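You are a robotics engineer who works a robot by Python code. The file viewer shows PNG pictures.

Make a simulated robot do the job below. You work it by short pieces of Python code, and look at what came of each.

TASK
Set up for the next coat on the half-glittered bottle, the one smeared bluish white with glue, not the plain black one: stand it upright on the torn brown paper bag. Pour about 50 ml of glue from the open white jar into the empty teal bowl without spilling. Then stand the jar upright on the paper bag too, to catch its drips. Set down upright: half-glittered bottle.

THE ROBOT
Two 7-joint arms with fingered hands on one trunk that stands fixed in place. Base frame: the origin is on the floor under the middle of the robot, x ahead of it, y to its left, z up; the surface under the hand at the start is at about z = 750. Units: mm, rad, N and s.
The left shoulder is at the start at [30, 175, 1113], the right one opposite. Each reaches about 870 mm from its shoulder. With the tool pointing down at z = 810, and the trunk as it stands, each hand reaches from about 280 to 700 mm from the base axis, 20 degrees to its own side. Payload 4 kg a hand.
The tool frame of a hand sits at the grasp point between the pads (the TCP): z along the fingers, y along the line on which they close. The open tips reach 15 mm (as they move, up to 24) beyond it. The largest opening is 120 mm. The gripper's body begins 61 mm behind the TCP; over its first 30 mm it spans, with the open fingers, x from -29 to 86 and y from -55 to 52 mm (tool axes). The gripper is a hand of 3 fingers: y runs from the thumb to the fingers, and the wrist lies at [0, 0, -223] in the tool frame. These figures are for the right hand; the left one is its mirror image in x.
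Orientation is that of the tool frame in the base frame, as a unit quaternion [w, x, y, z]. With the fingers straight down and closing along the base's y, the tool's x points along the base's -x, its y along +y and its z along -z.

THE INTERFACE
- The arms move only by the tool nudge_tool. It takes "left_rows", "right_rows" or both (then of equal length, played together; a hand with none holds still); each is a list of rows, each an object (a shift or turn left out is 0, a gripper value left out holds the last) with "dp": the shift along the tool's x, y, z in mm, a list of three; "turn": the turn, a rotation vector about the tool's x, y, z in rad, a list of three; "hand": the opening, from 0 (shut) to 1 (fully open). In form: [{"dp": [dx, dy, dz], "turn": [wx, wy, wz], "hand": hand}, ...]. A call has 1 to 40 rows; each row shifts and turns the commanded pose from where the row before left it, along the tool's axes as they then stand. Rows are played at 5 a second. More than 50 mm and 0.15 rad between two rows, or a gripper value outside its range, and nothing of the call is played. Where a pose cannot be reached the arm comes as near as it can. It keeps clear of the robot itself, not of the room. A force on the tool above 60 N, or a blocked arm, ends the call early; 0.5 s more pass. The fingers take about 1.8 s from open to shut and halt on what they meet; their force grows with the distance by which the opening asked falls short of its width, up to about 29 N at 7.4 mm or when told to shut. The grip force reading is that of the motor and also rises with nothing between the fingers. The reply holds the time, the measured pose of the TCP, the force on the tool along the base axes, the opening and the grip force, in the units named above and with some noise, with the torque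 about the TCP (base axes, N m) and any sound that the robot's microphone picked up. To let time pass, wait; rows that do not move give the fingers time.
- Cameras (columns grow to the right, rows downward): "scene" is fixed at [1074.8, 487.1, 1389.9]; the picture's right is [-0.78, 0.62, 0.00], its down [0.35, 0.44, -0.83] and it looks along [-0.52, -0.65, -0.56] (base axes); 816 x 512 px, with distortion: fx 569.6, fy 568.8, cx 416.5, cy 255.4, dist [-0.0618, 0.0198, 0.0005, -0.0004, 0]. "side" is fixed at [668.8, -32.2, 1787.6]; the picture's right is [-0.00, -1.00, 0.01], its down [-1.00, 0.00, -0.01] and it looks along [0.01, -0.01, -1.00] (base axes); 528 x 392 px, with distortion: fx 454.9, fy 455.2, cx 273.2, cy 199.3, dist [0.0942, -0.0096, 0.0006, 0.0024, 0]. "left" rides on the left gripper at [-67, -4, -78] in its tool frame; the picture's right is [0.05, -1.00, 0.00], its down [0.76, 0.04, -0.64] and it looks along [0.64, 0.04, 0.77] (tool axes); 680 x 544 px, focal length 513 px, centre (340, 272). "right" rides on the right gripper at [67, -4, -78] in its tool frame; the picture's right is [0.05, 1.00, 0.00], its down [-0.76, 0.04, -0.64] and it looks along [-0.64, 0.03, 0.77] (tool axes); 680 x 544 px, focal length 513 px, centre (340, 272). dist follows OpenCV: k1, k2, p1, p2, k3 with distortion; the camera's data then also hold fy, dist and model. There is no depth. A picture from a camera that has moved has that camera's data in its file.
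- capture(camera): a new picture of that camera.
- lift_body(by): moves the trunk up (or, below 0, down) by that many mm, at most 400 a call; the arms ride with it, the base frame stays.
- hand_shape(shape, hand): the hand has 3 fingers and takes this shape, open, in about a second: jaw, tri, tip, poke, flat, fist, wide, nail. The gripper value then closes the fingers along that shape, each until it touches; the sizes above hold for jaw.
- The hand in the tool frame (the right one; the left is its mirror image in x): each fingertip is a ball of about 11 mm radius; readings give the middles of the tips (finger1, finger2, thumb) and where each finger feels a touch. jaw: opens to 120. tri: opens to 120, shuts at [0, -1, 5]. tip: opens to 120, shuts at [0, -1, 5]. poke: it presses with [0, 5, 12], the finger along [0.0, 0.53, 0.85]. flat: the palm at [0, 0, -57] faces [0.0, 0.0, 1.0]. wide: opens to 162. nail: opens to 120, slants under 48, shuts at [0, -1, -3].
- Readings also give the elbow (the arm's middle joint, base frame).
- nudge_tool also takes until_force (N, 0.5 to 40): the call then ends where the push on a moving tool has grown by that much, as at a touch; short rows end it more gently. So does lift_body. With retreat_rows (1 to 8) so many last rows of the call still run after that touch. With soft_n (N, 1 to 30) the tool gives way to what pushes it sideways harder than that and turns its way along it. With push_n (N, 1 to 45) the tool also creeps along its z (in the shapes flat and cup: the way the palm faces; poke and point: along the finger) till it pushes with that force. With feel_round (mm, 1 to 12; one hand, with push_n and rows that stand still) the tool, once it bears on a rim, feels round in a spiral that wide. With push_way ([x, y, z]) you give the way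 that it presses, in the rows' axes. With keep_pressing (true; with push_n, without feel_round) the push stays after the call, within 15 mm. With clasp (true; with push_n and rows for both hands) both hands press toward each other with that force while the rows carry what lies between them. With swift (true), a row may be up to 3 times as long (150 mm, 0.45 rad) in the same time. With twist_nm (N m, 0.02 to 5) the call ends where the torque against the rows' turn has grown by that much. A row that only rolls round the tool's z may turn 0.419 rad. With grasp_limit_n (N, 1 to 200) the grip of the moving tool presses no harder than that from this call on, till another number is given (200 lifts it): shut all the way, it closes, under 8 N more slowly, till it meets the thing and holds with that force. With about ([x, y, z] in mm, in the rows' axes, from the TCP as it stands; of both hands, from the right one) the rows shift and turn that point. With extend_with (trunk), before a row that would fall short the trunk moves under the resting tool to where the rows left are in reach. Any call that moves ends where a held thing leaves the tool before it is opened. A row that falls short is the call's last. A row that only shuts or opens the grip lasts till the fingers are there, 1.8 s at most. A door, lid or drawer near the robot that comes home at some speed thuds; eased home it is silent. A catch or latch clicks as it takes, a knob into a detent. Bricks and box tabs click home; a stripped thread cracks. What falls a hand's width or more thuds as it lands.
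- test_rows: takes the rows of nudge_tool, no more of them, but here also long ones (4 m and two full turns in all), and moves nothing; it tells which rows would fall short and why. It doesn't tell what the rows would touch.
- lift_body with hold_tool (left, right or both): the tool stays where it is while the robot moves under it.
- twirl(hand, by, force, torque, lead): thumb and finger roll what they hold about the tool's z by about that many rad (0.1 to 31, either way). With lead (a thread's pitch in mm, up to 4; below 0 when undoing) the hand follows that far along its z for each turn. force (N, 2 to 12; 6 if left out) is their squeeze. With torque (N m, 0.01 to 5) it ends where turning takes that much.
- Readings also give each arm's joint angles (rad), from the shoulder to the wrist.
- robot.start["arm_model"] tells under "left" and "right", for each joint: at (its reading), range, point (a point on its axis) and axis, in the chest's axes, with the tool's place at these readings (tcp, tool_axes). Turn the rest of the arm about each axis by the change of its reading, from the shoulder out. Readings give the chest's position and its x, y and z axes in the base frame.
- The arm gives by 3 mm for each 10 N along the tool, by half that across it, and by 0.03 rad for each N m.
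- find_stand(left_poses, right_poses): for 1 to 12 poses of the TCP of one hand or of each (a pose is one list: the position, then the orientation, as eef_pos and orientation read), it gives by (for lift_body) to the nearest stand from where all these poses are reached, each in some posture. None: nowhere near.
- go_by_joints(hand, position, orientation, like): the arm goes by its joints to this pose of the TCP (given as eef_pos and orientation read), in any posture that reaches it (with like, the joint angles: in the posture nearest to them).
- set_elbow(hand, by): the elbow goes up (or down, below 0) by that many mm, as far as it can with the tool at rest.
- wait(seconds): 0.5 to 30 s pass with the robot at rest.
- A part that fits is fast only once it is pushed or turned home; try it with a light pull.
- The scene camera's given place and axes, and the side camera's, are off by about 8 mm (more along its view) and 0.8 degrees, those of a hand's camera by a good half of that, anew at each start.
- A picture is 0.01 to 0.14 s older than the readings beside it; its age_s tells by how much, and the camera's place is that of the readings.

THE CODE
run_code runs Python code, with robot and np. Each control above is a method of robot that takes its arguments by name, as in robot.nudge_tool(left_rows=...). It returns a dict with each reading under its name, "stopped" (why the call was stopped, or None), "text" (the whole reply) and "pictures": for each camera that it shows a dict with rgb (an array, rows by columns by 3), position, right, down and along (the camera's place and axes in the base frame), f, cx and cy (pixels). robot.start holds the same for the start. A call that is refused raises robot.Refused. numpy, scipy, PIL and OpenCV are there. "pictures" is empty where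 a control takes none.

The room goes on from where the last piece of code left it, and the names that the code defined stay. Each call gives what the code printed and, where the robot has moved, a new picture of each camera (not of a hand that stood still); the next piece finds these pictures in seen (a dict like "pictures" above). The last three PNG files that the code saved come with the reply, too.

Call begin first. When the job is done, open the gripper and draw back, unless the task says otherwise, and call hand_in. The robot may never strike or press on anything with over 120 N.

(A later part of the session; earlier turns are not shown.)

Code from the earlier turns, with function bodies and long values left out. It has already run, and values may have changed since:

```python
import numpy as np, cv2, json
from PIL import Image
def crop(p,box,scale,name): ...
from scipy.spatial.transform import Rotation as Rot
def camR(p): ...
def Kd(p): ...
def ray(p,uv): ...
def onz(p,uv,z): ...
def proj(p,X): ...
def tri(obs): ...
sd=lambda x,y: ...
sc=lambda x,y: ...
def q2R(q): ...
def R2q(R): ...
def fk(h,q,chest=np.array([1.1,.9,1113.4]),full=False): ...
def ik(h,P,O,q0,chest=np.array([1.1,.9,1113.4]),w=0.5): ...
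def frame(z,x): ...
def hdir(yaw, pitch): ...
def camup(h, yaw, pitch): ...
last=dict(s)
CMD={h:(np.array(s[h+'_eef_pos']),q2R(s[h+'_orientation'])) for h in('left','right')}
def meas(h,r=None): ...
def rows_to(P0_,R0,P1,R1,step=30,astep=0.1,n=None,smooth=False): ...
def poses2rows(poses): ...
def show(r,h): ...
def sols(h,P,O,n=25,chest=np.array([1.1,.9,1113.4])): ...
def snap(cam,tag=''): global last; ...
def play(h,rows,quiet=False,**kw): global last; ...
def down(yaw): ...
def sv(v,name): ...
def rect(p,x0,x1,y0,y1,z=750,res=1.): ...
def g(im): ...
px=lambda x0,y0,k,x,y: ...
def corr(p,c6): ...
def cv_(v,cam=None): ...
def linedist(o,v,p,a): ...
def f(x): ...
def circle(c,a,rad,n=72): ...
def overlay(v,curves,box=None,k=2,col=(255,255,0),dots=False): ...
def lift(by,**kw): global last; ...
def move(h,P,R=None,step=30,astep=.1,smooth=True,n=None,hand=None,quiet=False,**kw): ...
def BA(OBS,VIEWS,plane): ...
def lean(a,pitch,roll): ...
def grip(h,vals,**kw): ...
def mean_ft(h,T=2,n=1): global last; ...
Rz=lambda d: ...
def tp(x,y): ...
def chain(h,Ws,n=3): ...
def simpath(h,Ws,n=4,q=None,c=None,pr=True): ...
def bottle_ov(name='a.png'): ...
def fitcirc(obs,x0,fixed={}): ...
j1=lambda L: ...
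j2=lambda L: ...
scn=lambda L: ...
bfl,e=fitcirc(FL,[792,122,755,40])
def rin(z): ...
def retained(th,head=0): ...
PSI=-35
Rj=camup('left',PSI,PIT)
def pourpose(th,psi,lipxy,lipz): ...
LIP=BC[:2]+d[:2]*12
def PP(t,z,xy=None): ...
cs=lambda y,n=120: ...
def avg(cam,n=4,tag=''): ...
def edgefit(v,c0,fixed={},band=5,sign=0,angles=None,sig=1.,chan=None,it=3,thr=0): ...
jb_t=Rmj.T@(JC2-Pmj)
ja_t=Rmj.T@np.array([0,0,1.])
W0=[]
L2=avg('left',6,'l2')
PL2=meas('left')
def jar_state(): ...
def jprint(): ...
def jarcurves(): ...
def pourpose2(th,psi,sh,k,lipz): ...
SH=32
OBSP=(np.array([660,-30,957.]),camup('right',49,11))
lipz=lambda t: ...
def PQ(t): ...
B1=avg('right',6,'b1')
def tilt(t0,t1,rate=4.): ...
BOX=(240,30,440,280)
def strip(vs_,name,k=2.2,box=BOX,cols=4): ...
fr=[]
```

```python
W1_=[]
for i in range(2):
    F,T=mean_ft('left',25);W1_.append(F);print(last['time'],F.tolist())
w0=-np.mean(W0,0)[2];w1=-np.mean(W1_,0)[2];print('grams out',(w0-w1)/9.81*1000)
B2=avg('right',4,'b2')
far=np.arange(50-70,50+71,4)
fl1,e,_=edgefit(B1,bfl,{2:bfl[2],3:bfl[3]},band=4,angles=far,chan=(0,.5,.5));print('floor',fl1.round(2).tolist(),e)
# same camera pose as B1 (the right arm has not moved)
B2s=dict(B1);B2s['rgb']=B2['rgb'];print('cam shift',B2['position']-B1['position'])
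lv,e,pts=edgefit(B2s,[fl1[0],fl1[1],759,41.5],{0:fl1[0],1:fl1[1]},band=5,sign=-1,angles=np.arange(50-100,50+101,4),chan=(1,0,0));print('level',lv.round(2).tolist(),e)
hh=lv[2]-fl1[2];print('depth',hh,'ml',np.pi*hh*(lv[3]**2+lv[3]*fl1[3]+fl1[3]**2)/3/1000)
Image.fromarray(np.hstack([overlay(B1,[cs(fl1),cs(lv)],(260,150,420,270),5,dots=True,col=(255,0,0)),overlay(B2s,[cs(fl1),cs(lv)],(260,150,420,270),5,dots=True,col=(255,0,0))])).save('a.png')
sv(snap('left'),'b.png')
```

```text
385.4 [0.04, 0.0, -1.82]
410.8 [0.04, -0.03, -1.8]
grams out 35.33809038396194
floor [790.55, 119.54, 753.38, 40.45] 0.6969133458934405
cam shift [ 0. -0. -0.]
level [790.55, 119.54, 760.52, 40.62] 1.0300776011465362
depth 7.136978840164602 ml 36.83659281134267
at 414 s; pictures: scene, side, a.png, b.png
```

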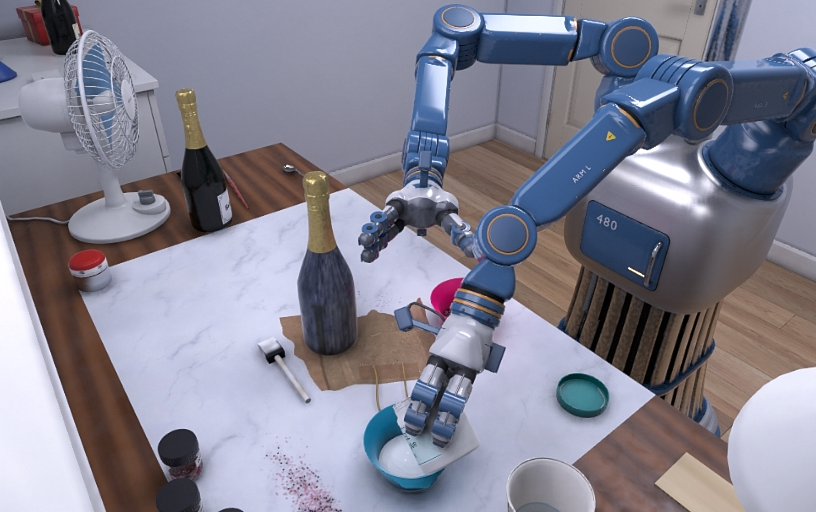

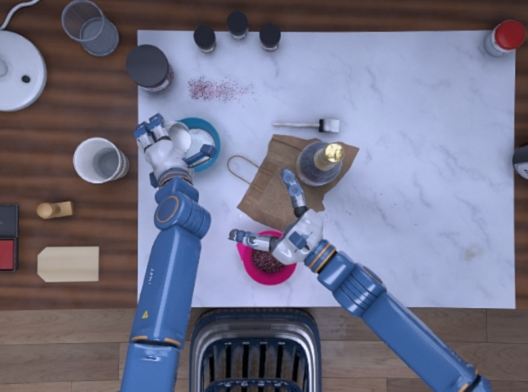

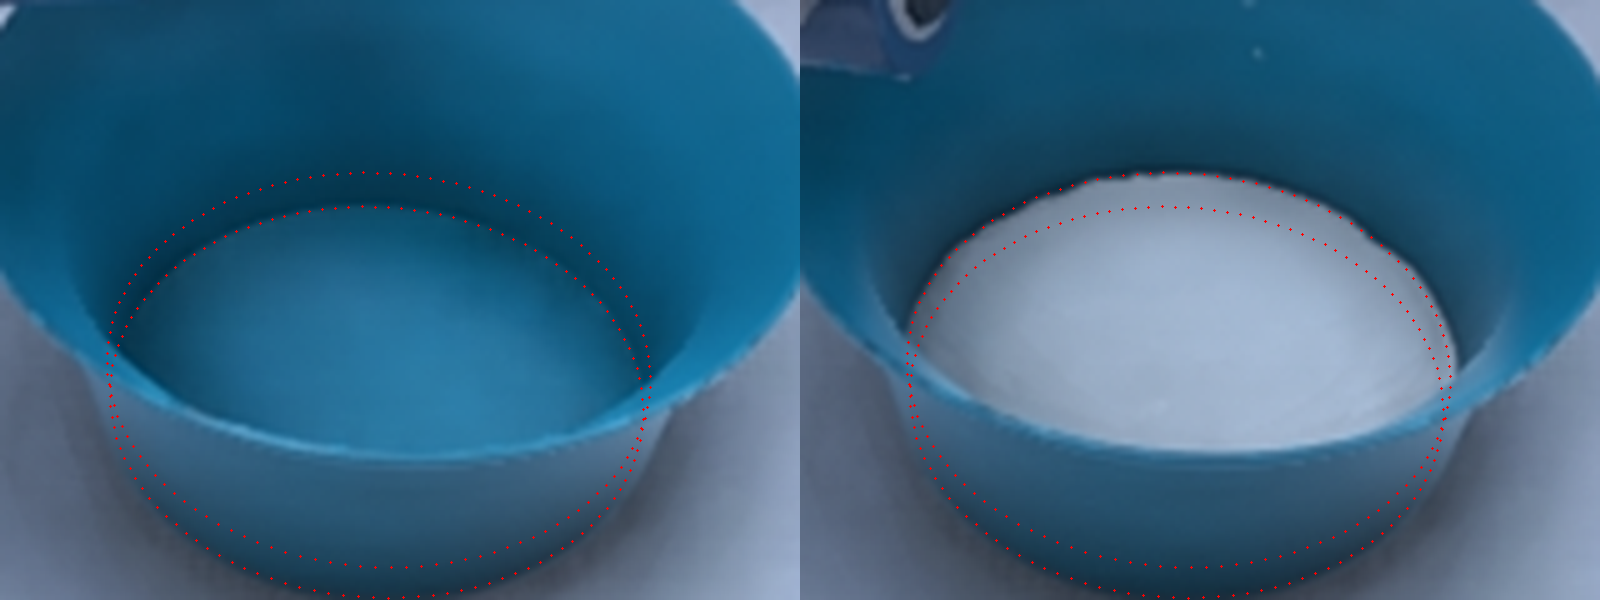

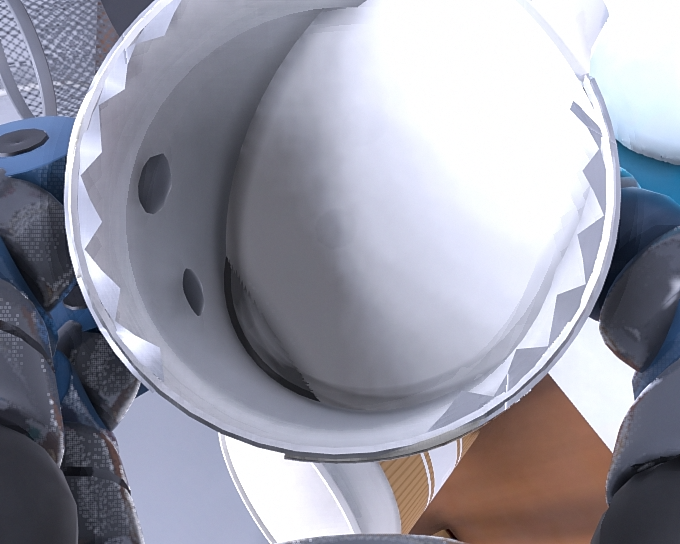

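```python
def bowl_level(B):
    Bs=dict(B1);Bs['rgb']=B['rgb']
    G=cv2.GaussianBlur(B['rgb'][...,0].astype(np.float32),(0,0),1)
    col=G[170:215,325:345].mean(1);y=170+np.gradient(col).argmax()
    z0=760.5+(proj(B1,[fl1[0]+26,fl1[1]+31,760.5])[0][1]-y)
    lv,e,pts=edgefit(Bs,[fl1[0],fl1[1],z0,41.3],{0:fl1[0],1:fl1[1]},band=5,sign=-1,angles=np.arange(50-100,50+101,4),chan=(1,0,0))
    hh=lv[2]-fl1[2];ml=np.pi*hh*(lv[3]**2+lv[3]*fl1[3]+fl1[3]**2)/3/1000
    print('level',lv.round(2).tolist(),round(e,2),'depth',round(hh,2),'ml',round(ml,1),'cam shift',B['position']-B1['position']);return lv,Bs
fr=[]
tilt(56.5,59.3,3);fr.append(snap('right'))
for T_ in (3,10):
    F,T=mean_ft('left',T_);print(last['time'],F.tolist());fr.append(snap('right'))
W2_=[]
for i in range(2):
    F,T=mean_ft('left',25);W2_.append(F);print(last['time'],F.tolist())
fr.append(snap('right'))
print('grams out',(w0+np.mean(W2_,0)[2])/9.81*1000)
lv,Bs=bowl_level(avg('right',3))
strip(fr,'a.png')
Image.fromarray(overlay(Bs,[cs(fl1),cs(lv)],(260,150,420,270),6,dots=True,col=(255,0,0))).save('b.png')
```

```text
t 416.1 tilt 59.2 lip [788.6 112.  863.4] low edge [792.  181.  818.7] F [-0.1, -0.7, -0.8] q [-0.232, 1.414, -0.438, 0.761, -0.853, 0.469, 1.414]
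420.2 [-0.11, -0.04, -1.81]
431.2 [0.0, 0.12, -1.67]
457.1 [-0.02, 0.01, -1.71]
482.5 [0.02, 0.01, -1.66]
grams out 48.08019028202514
level [790.55, 119.54, 760.25, 40.82] 0.97 depth 6.86 ml 35.6 cam shift [ 0. -0. -0.]
at 483 s; pictures: scene, side, a.png, b.png
```

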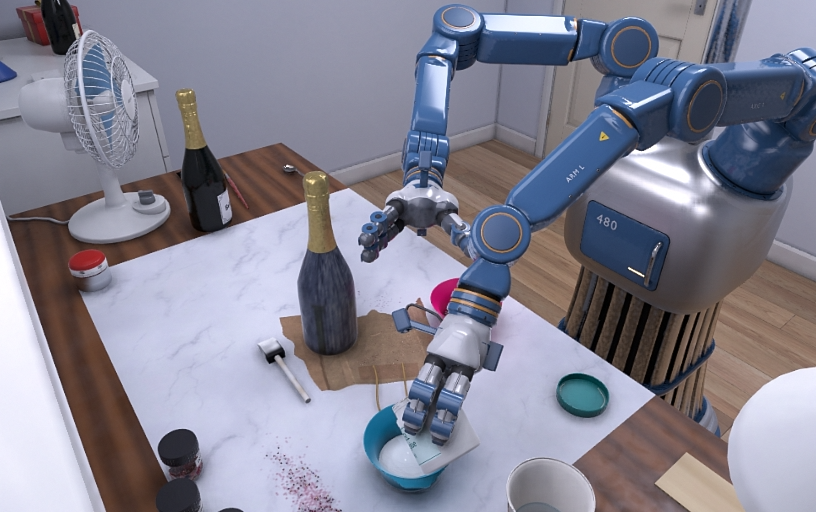

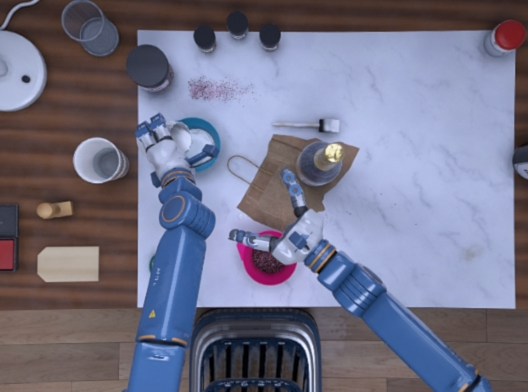

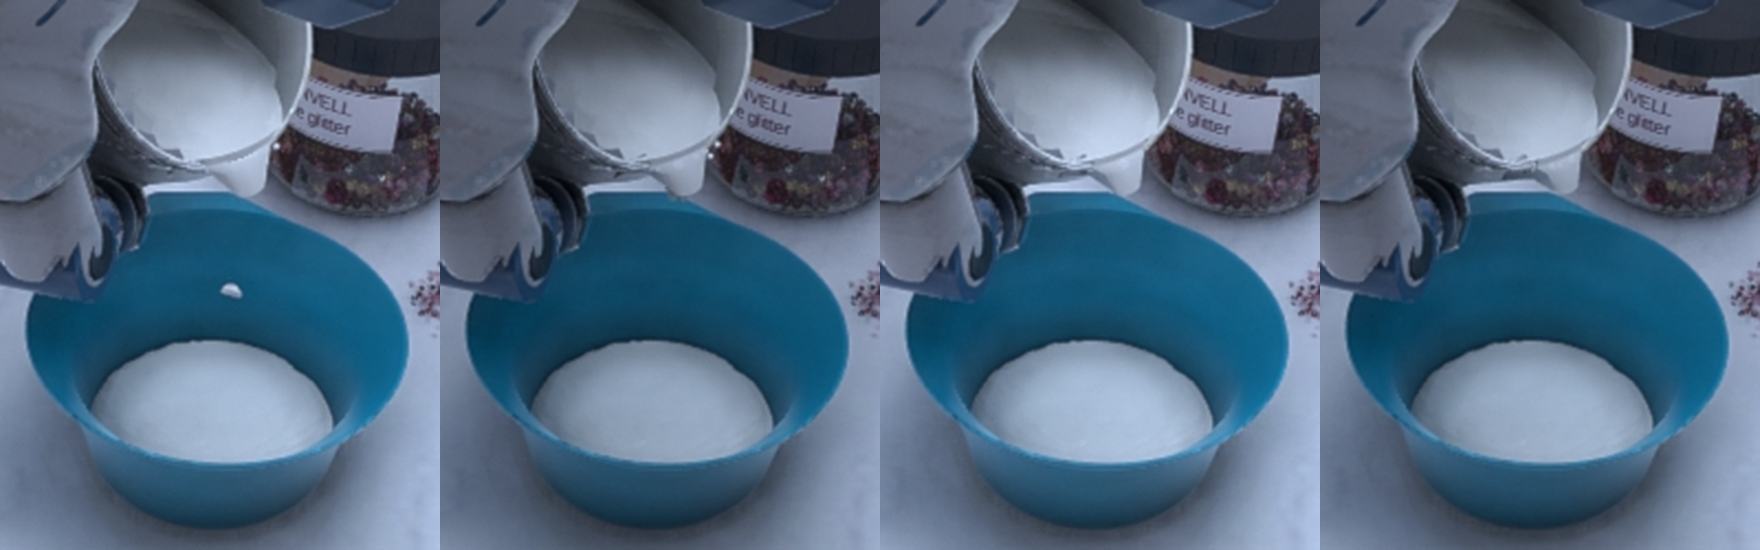

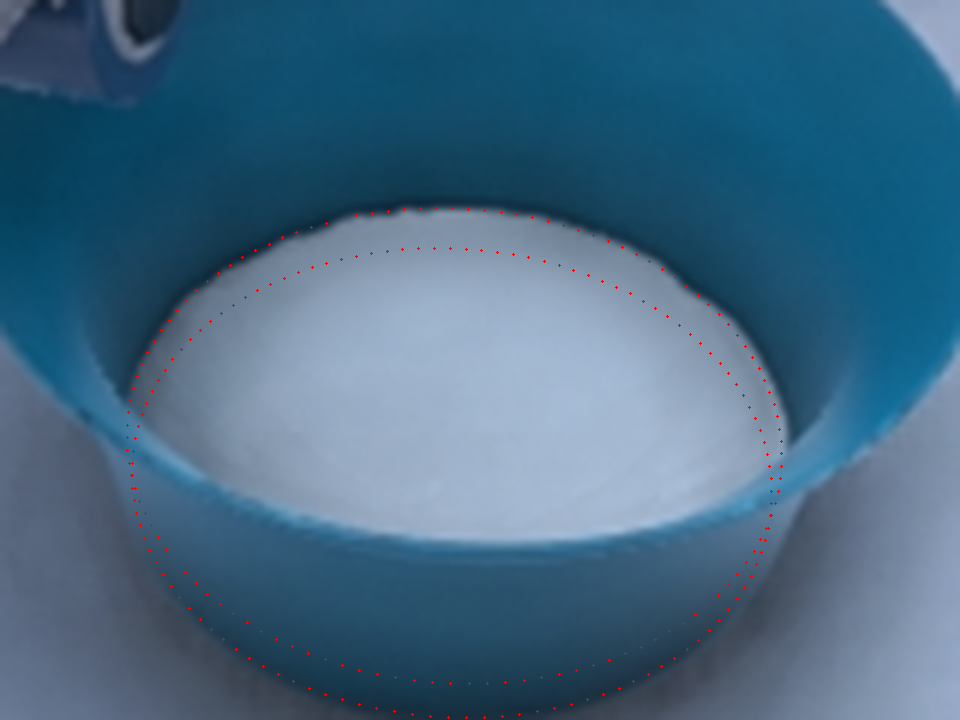

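```python
va=snap('scene');vb=snap('side');vl_=snap('left')
tilt(59.3,40,7)
robot.wait(seconds=3)
fr=[snap('right')]
tilt(40,25,7)
robot.wait(seconds=3)
fr.append(snap('right'))
vc_=snap('scene')
Image.fromarray(np.hstack([overlay(va,[],(340,380,510,512),4.5),overlay(vc_,[],(340,380,510,512),4.5)])).save('a.png')
strip(fr,'b.png',3,(200,0,460,300),2)
lv,Bs=bowl_level(avg('right',3))
```

```text
t 485.9 tilt 40.0 lip [789.4 110.7 881.1] low edge [792.  161.3 816.1] F [0.2, -0.1, -1.8] q [-0.063, 1.3, -0.143, 0.819, -0.703, 0.379, 1.222]
t 492.1 tilt 25.0 lip [787.1 112.1 896.3] low edge [789.  144.  820.4] F [-0.5, -0.3, -1.7] q [0.115, 1.278, 0.161, 0.81, -0.578, 0.38, 1.005]
level [790.55, 119.54, 767.37, 41.53] 1.69 depth 13.99 ml 73.8 cam shift [-0. -0. -0.]
at 495 s; pictures: scene, left, side, a.png, b.png
```

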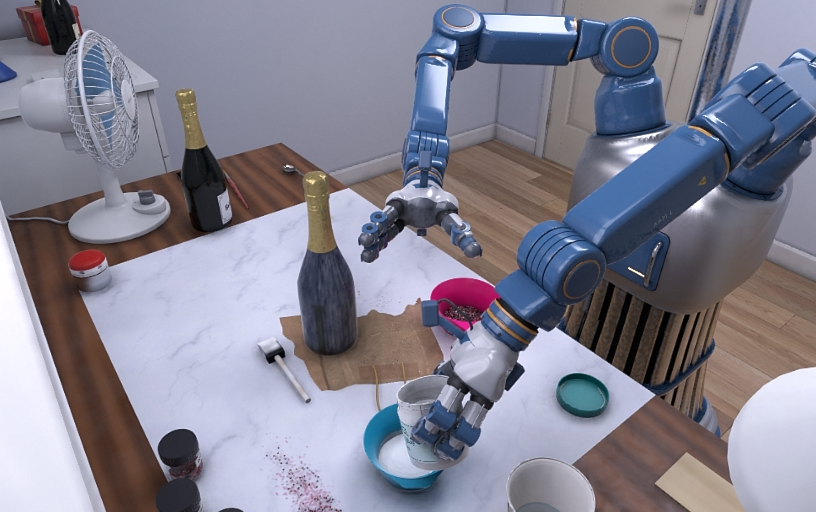

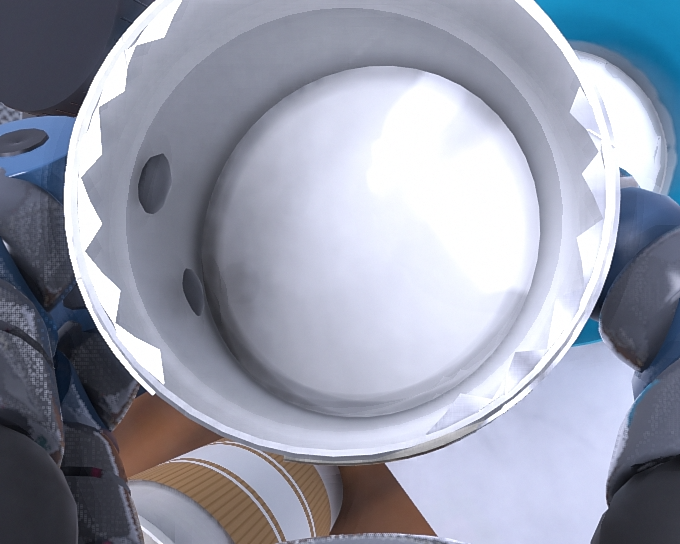

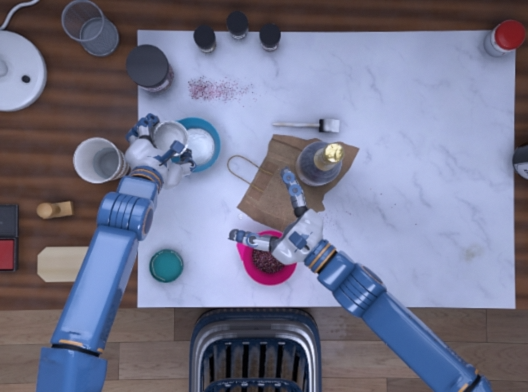

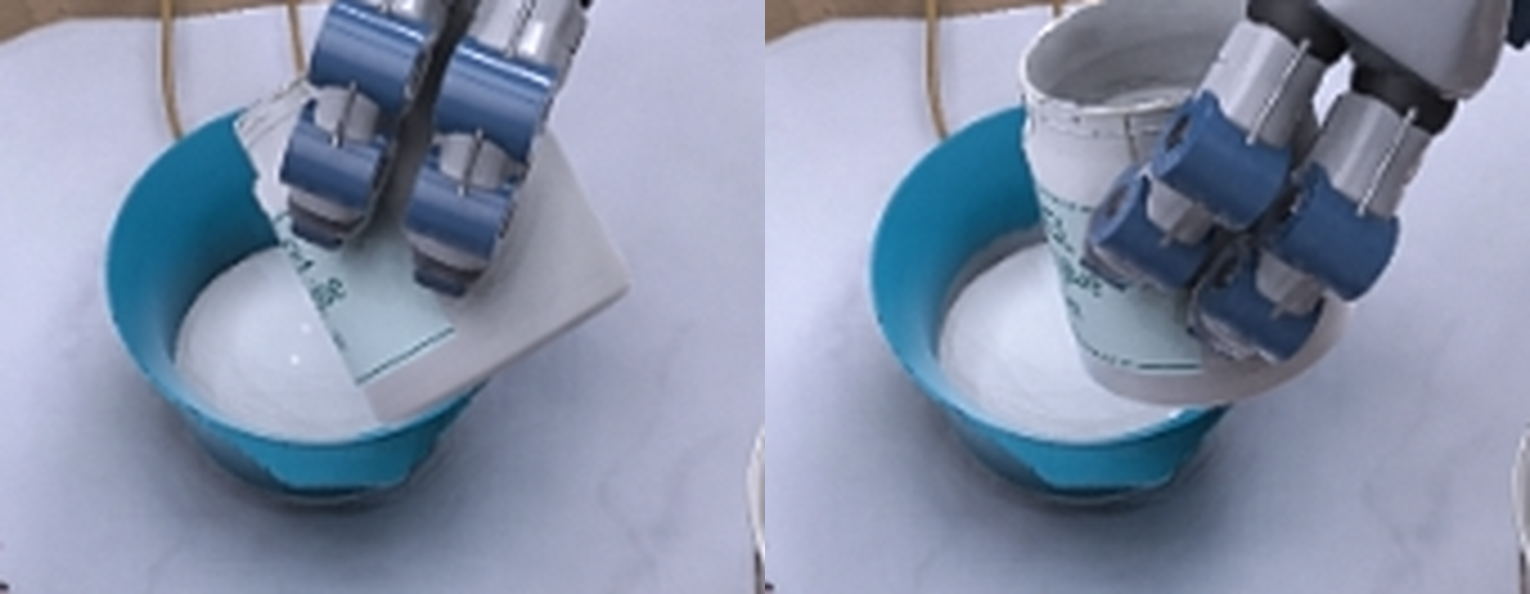

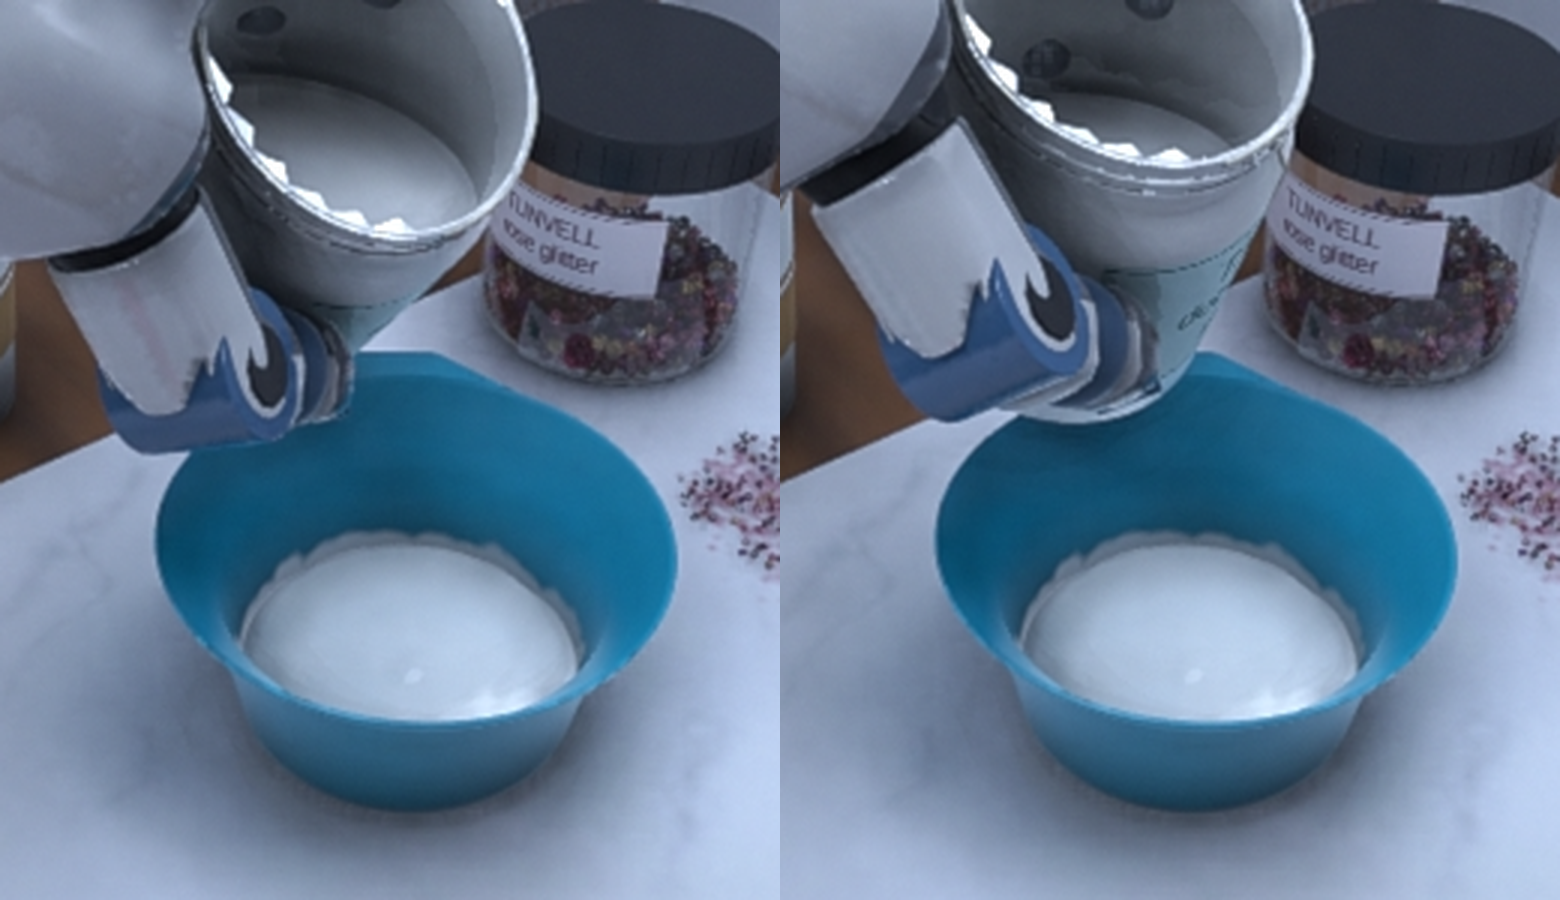

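```python
P_,R_,_=pourpose2(0,PSI,SH,30,905)
move('left',P_,R_,step=6,astep=.025,quiet=True);jprint()
robot.wait(seconds=4)
W3_=[]
for i in range(3):
    F,T=mean_ft('left',25);W3_.append(F);print(last['time'],F.tolist())
print('grams out',(w0+np.mean(W3_,0)[2])/9.81*1000)
L3=avg('left',5,'l3')
def jarlevel(L,zguess):
    pos=L['position']
    n,e1,_=edgefit(L,zguess[0],{3:32.1},band=8,angles=np.arange(-35-100,-35+100,4),thr=.5)
    g_,e2,_=edgefit(L,zguess[1],{3:35.3},band=8,sign=-1,angles=np.arange(-35-60,-35+61,3).tolist()+np.arange(-35-125,-35-100,3).tolist()+np.arange(-35+100,-35+125,3).tolist())
    return n,g_,e1,e2
n0,e=fitcirc([(L2,[(123,205),(340,6),(563,205),(190,68),(490,62),(145,300),(540,300)])],np.r_[PL2[0][:2],895,32.1],{3:32.1});print(n0,e)
g0,e=fitcirc([(L2,[(157,240),(345,61),(537,240),(205,118),(488,115),(190,338),(500,345)])],np.r_[PL2[0][:2],874,35.3],{3:35.3});print(g0,e)
Image.fromarray(np.hstack([overlay(L2,[cs(n0),cs(g0)],(60,0,640,470),1.4,col=(255,0,0),dots=True),overlay(L3,[],(60,0,640,470),1.4)])).save('a.png')
sv(L3,'b.png')
B3=avg('right',4);B3s=dict(B1);B3s['rgb']=B3['rgb'];print(B3['position']-B1['position'])
Image.fromarray(overlay(B3s,[cs([fl1[0],fl1[1],fl1[2]+h_,40.45+h_*.1],60) for h_ in(0,9.5)],(260,150,420,270),7,dots=True,col=(255,0,0))).save('c.png')
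```

```text
t 501.6 tilt 0.2 lip [791.6 156.7 905.8] low edge [791.7 159.4 823.5] F [0.0, 0.7, -2.1] q [0.318, 1.414, 0.611, 0.702, -0.37, 0.463, 0.717]
531.0 [0.02, 0.02, -1.68]
556.0 [0.02, 0.01, -1.64]
581.0 [-0.04, 0.04, -1.64]
grams out 51.30818892286783
[662.1 111.1 895.4  32.1] 1.9308980595281546
[662.9 110.2 875.2  35.3] 2.5194161043290046
[ 0. -0. -0.]
at 581 s; pictures: scene, left, side, a.png, b.png, c.png
```

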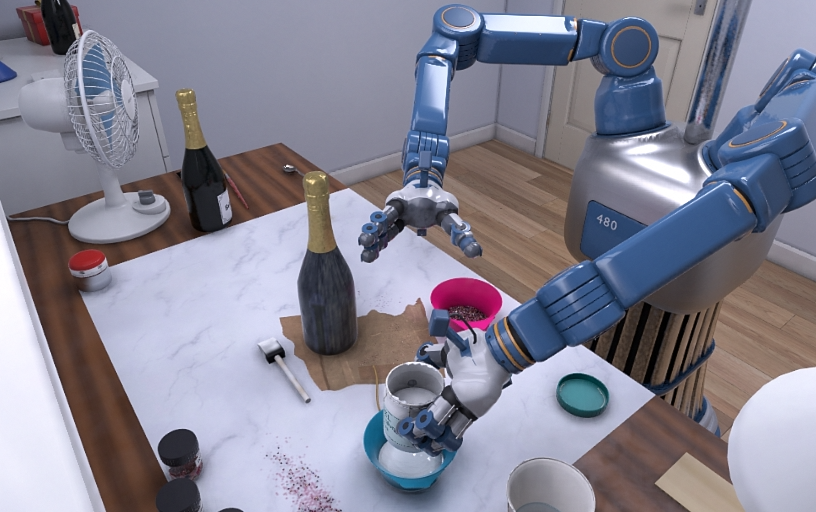

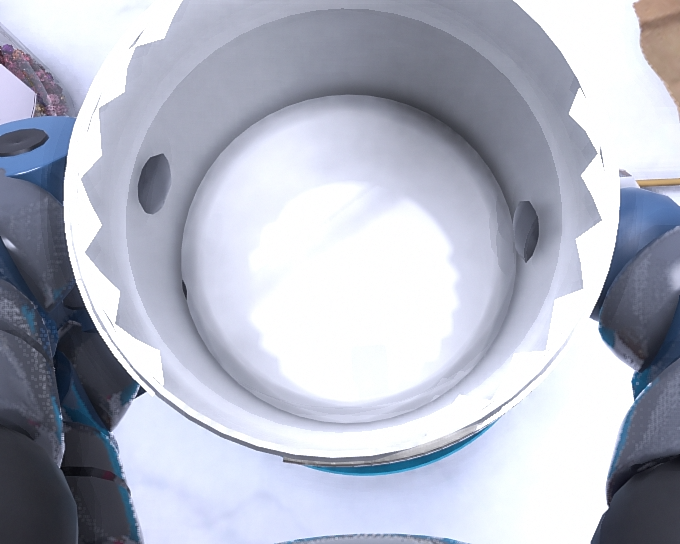

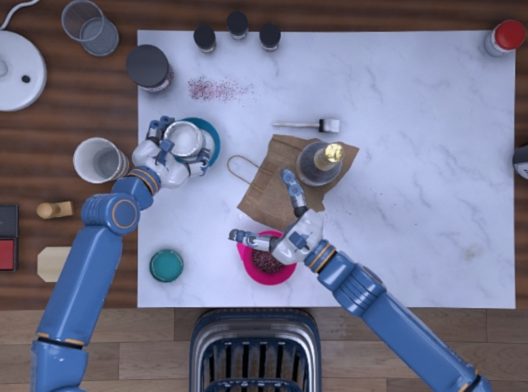

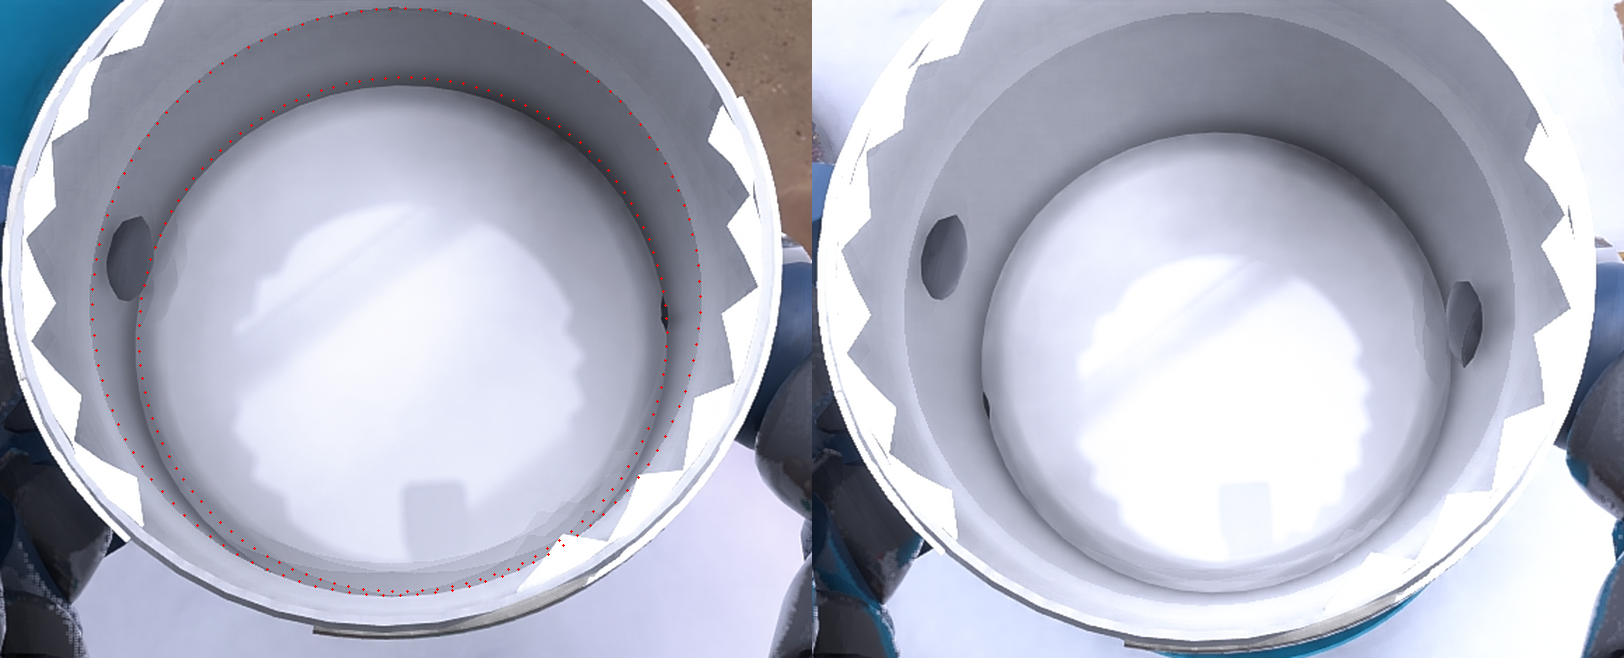

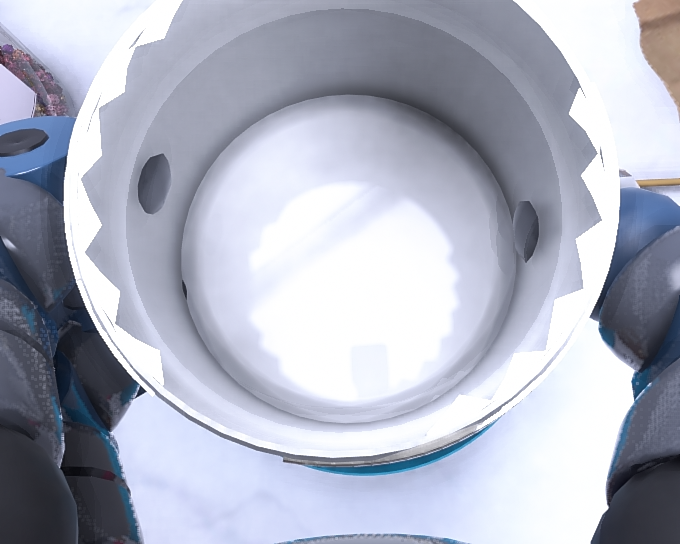

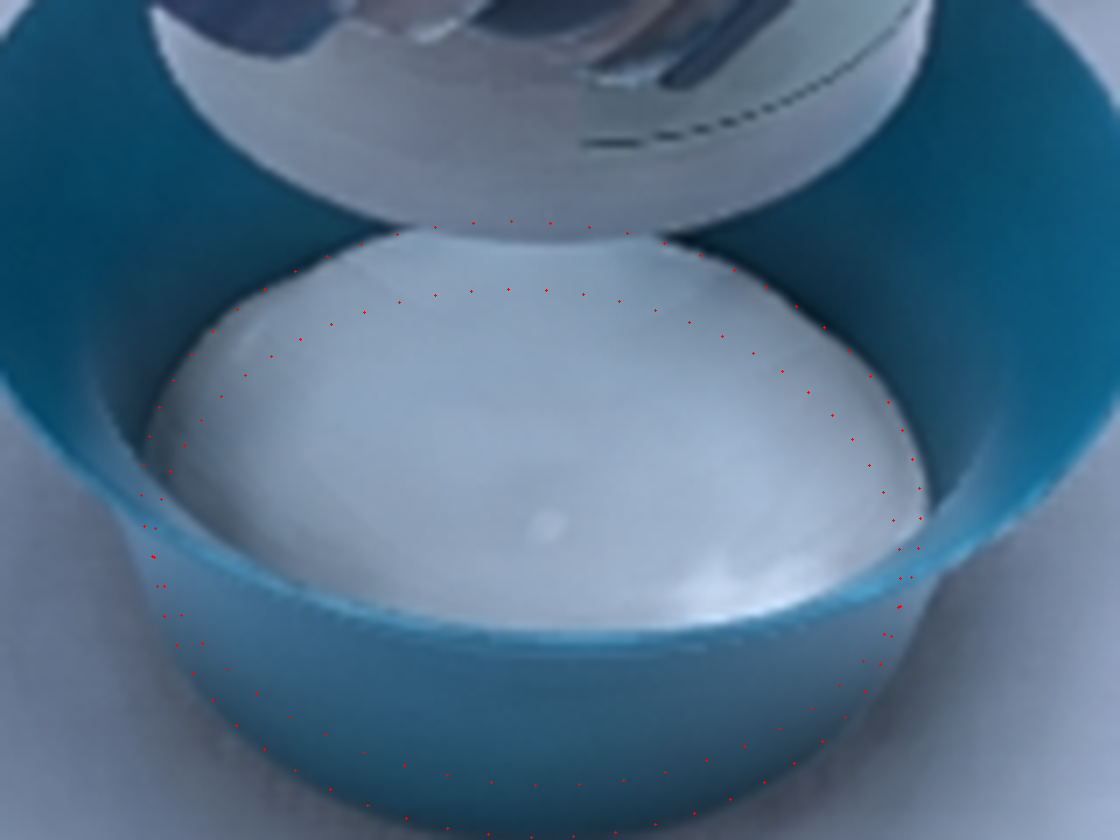

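```python
def lev(L,npts,gpts,z):
    P_=L['position']+np.array(L['along'])*90
    n,_=fitcirc([(L,npts)],[P_[0],P_[1],z+20,32.1],{3:32.1})
    g_,_=fitcirc([(L,gpts)],[P_[0],P_[1],z,35.3],{3:35.3})
    ang=np.r_[np.arange(-35-60,-35+61,3),np.arange(-35-135,-35-110,3),np.arange(-35+110,-35+130,3)]
    n,e1,_=edgefit(L,n,{3:32.1},band=5,angles=ang);g_,e2,_=edgefit(L,g_,{3:35.3},band=7,sign=-1,angles=ang)
    print(n,g_,e1,e2);return n[2]-g_[2]
d0=lev(L2,[(123,205),(340,6),(563,205),(190,68),(490,62)],[(157,240),(345,61),(537,240),(205,118),(488,115)],874)
d1=lev(L3,[(126,205),(342,9),(563,205),(192,70),(490,64)],[(181,255),(350,95),(516,255),(228,143),(470,143),(350,423)],858)
print('drop mm',d1-d0,'ml',(d1-d0)*np.pi*35.3**2/1000)
move('right',[590,-90,955],camup('right',52,11),step=20,quiet=True)
move('right',[545,-225,925],camup('right',55,10),step=20)
TJ=np.array([670,-66,751.])
a0=Rj@ja_t;RJ=Rot.from_rotvec(np.cross(a0,[0,0,1])).as_matrix()@Rj
PJ=TJ-RJ@jb_t;print(PJ)
move('left',[720,70,878],RJ,step=10,quiet=True)
move('left',PJ+[0,0,70],RJ,step=10)
vs=cv_(snap('side'));vr=cv_(snap('right'))
th,lip,bot,b,a=jar_state()
cur=[circle(TJ,[0,0,1],36.5),circle(b+a*3,a,36.5),circle([548,-45,805],[0,0,1],57)]
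Image.fromarray(overlay(vr,cur,(100,0,600,420),2)).save('a.png')
```

```text
[662.  111.2 895.7  32.1] [662.  111.3 875.4  35.3] 0.3600167844037836 1.2309630371474534
[788.4 125.4 891.3  32.1] [789.1 125.1 857.5  35.3] 0.6010210079236524 1.7440775953867358
drop mm 13.354509010189076 ml 52.27899243725692
right t 586.2 stop None pos [ 542.2 -224.8  923.4] z [0.564, 0.808, -0.17] x [0.1, 0.138, 0.985]
   F [-0.3, -0.4, -0.2] T [0.01, 0.01, -0.05] open 119.0 gf 0.1 q [1.014, 0.976, 0.571, 1.719, 0.997, 0.812, -1.023] elbow [198.8, -451.6, 1178.1] chest [0.2, 0.3, 1109.1]
   err [-2.8  0.2 -1.6] [0.27, 0.02, 0.08] touch None
[667.3 -65.3 795.5]
left t 595.0 stop None pos [667.3 -64.6 868.1] z [0.632, -0.438, -0.639] x [-0.529, 0.36, -0.769]
   F [0.5, 0.0, -1.8] T [-0.01, 0.0, -0.01] open 63.5 gf 15.5 q [-0.148, 1.155, 0.07, 1.452, -0.175, -0.183, 1.176] elbow [344.4, 165.3, 1223.2] chest [0.3, -0.0, 1110.5]
   err [-0.   0.7  2.6] [-0.16, -0.01, 0.45] touch [[-14.1, 35.3, 2.9], [15.5, 36.3, 5.8], [0.8, -36.2, 1.8]]
at 596 s; pictures: scene, right, left, side, a.png
```

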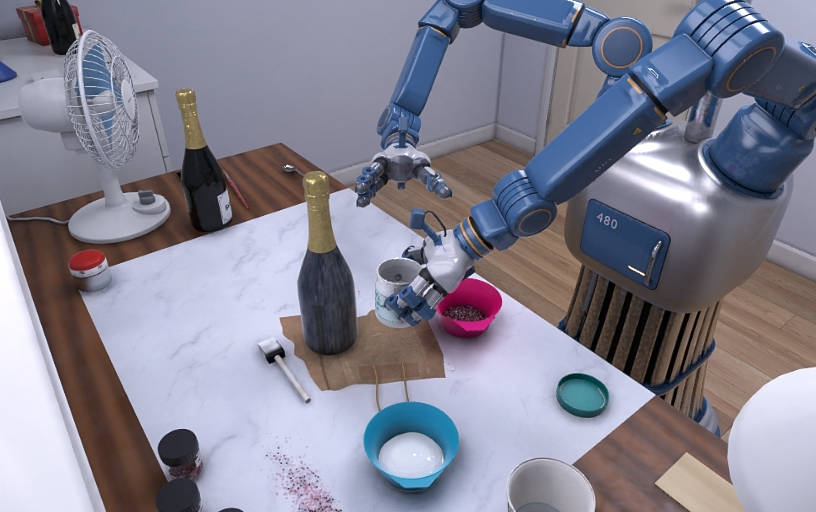

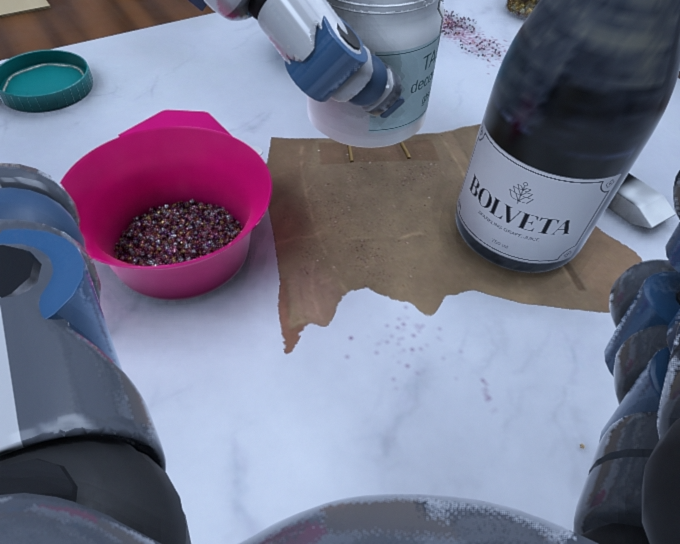

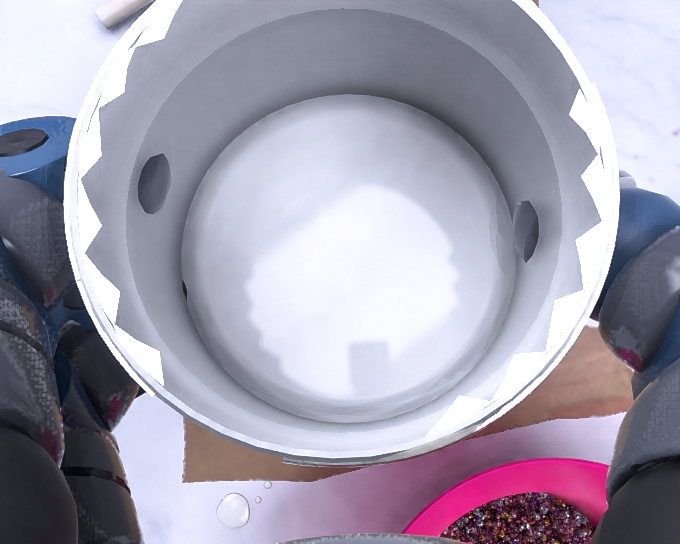

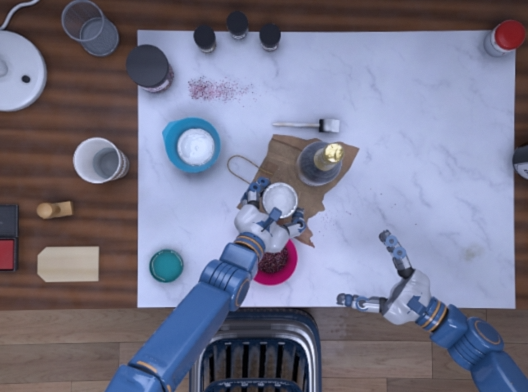

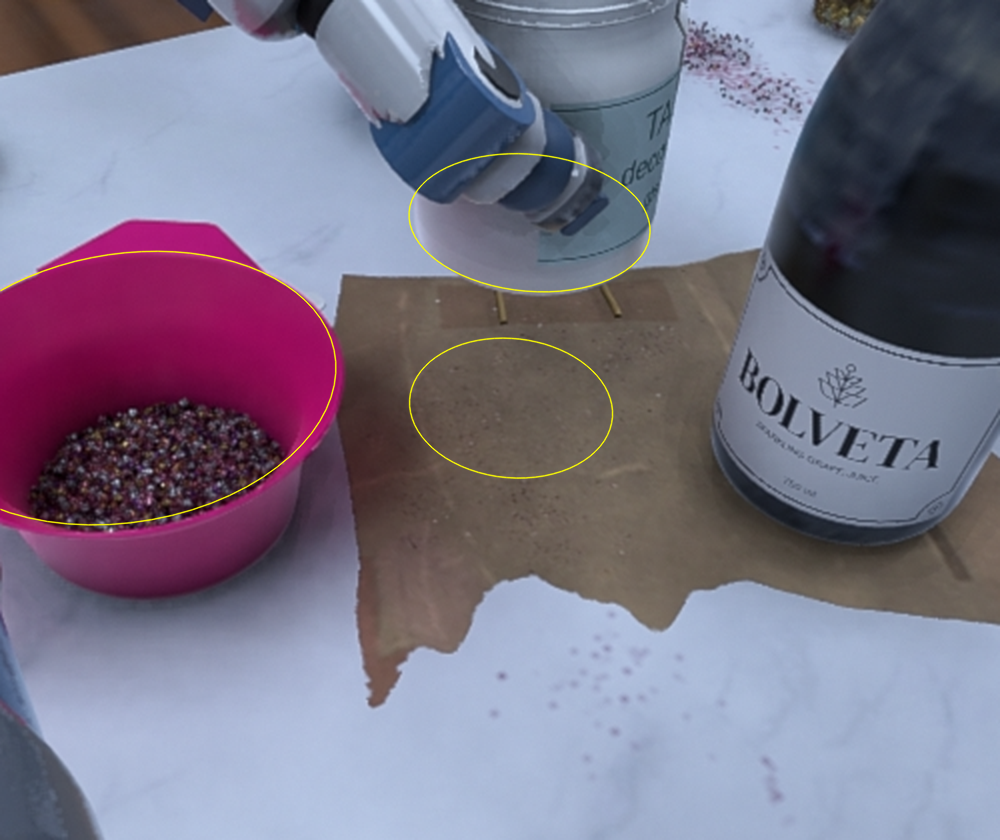

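```python
TJ=np.array([674,-69,751.]);RJ=Rz(-3)@RJ;PJ=TJ-RJ@jb_t
move('left',PJ+[0,0,45],RJ,step=6,quiet=True)
r=move('left',PJ+[0,0,10],RJ,step=2,smooth=False,until_force=1.8)
vr=cv_(snap('right'));vc=cv_(snap('scene'))
Image.fromarray(np.hstack([overlay(vr,[],(130,0,530,280),2.3),cv2.resize(overlay(vc,[],(340,240,520,380),5),(828,644))])).save('a.png')
```

```text
left t 601.8 stop None pos [670.5 -67.2 806.5] z [0.604, -0.474, -0.641] x [-0.509, 0.389, -0.768]
   F [-0.1, -0.2, -2.2] T [-0.02, 0.05, 0.03] open 63.5 gf 14.5 q [-0.037, 1.311, 0.166, 1.335, -0.283, -0.183, 1.112] elbow [362.0, 174.2, 1163.9] chest [0.3, 0.1, 1110.5]
   err [-0.8  1.   1. ] [-0.19, 0.14, 0.2] touch [[-14.4, 35.3, 3.3], [14.8, 35.6, 5.9], [0.5, -34.4, 2.4]]
at 602 s; pictures: scene, left, side, a.png
```

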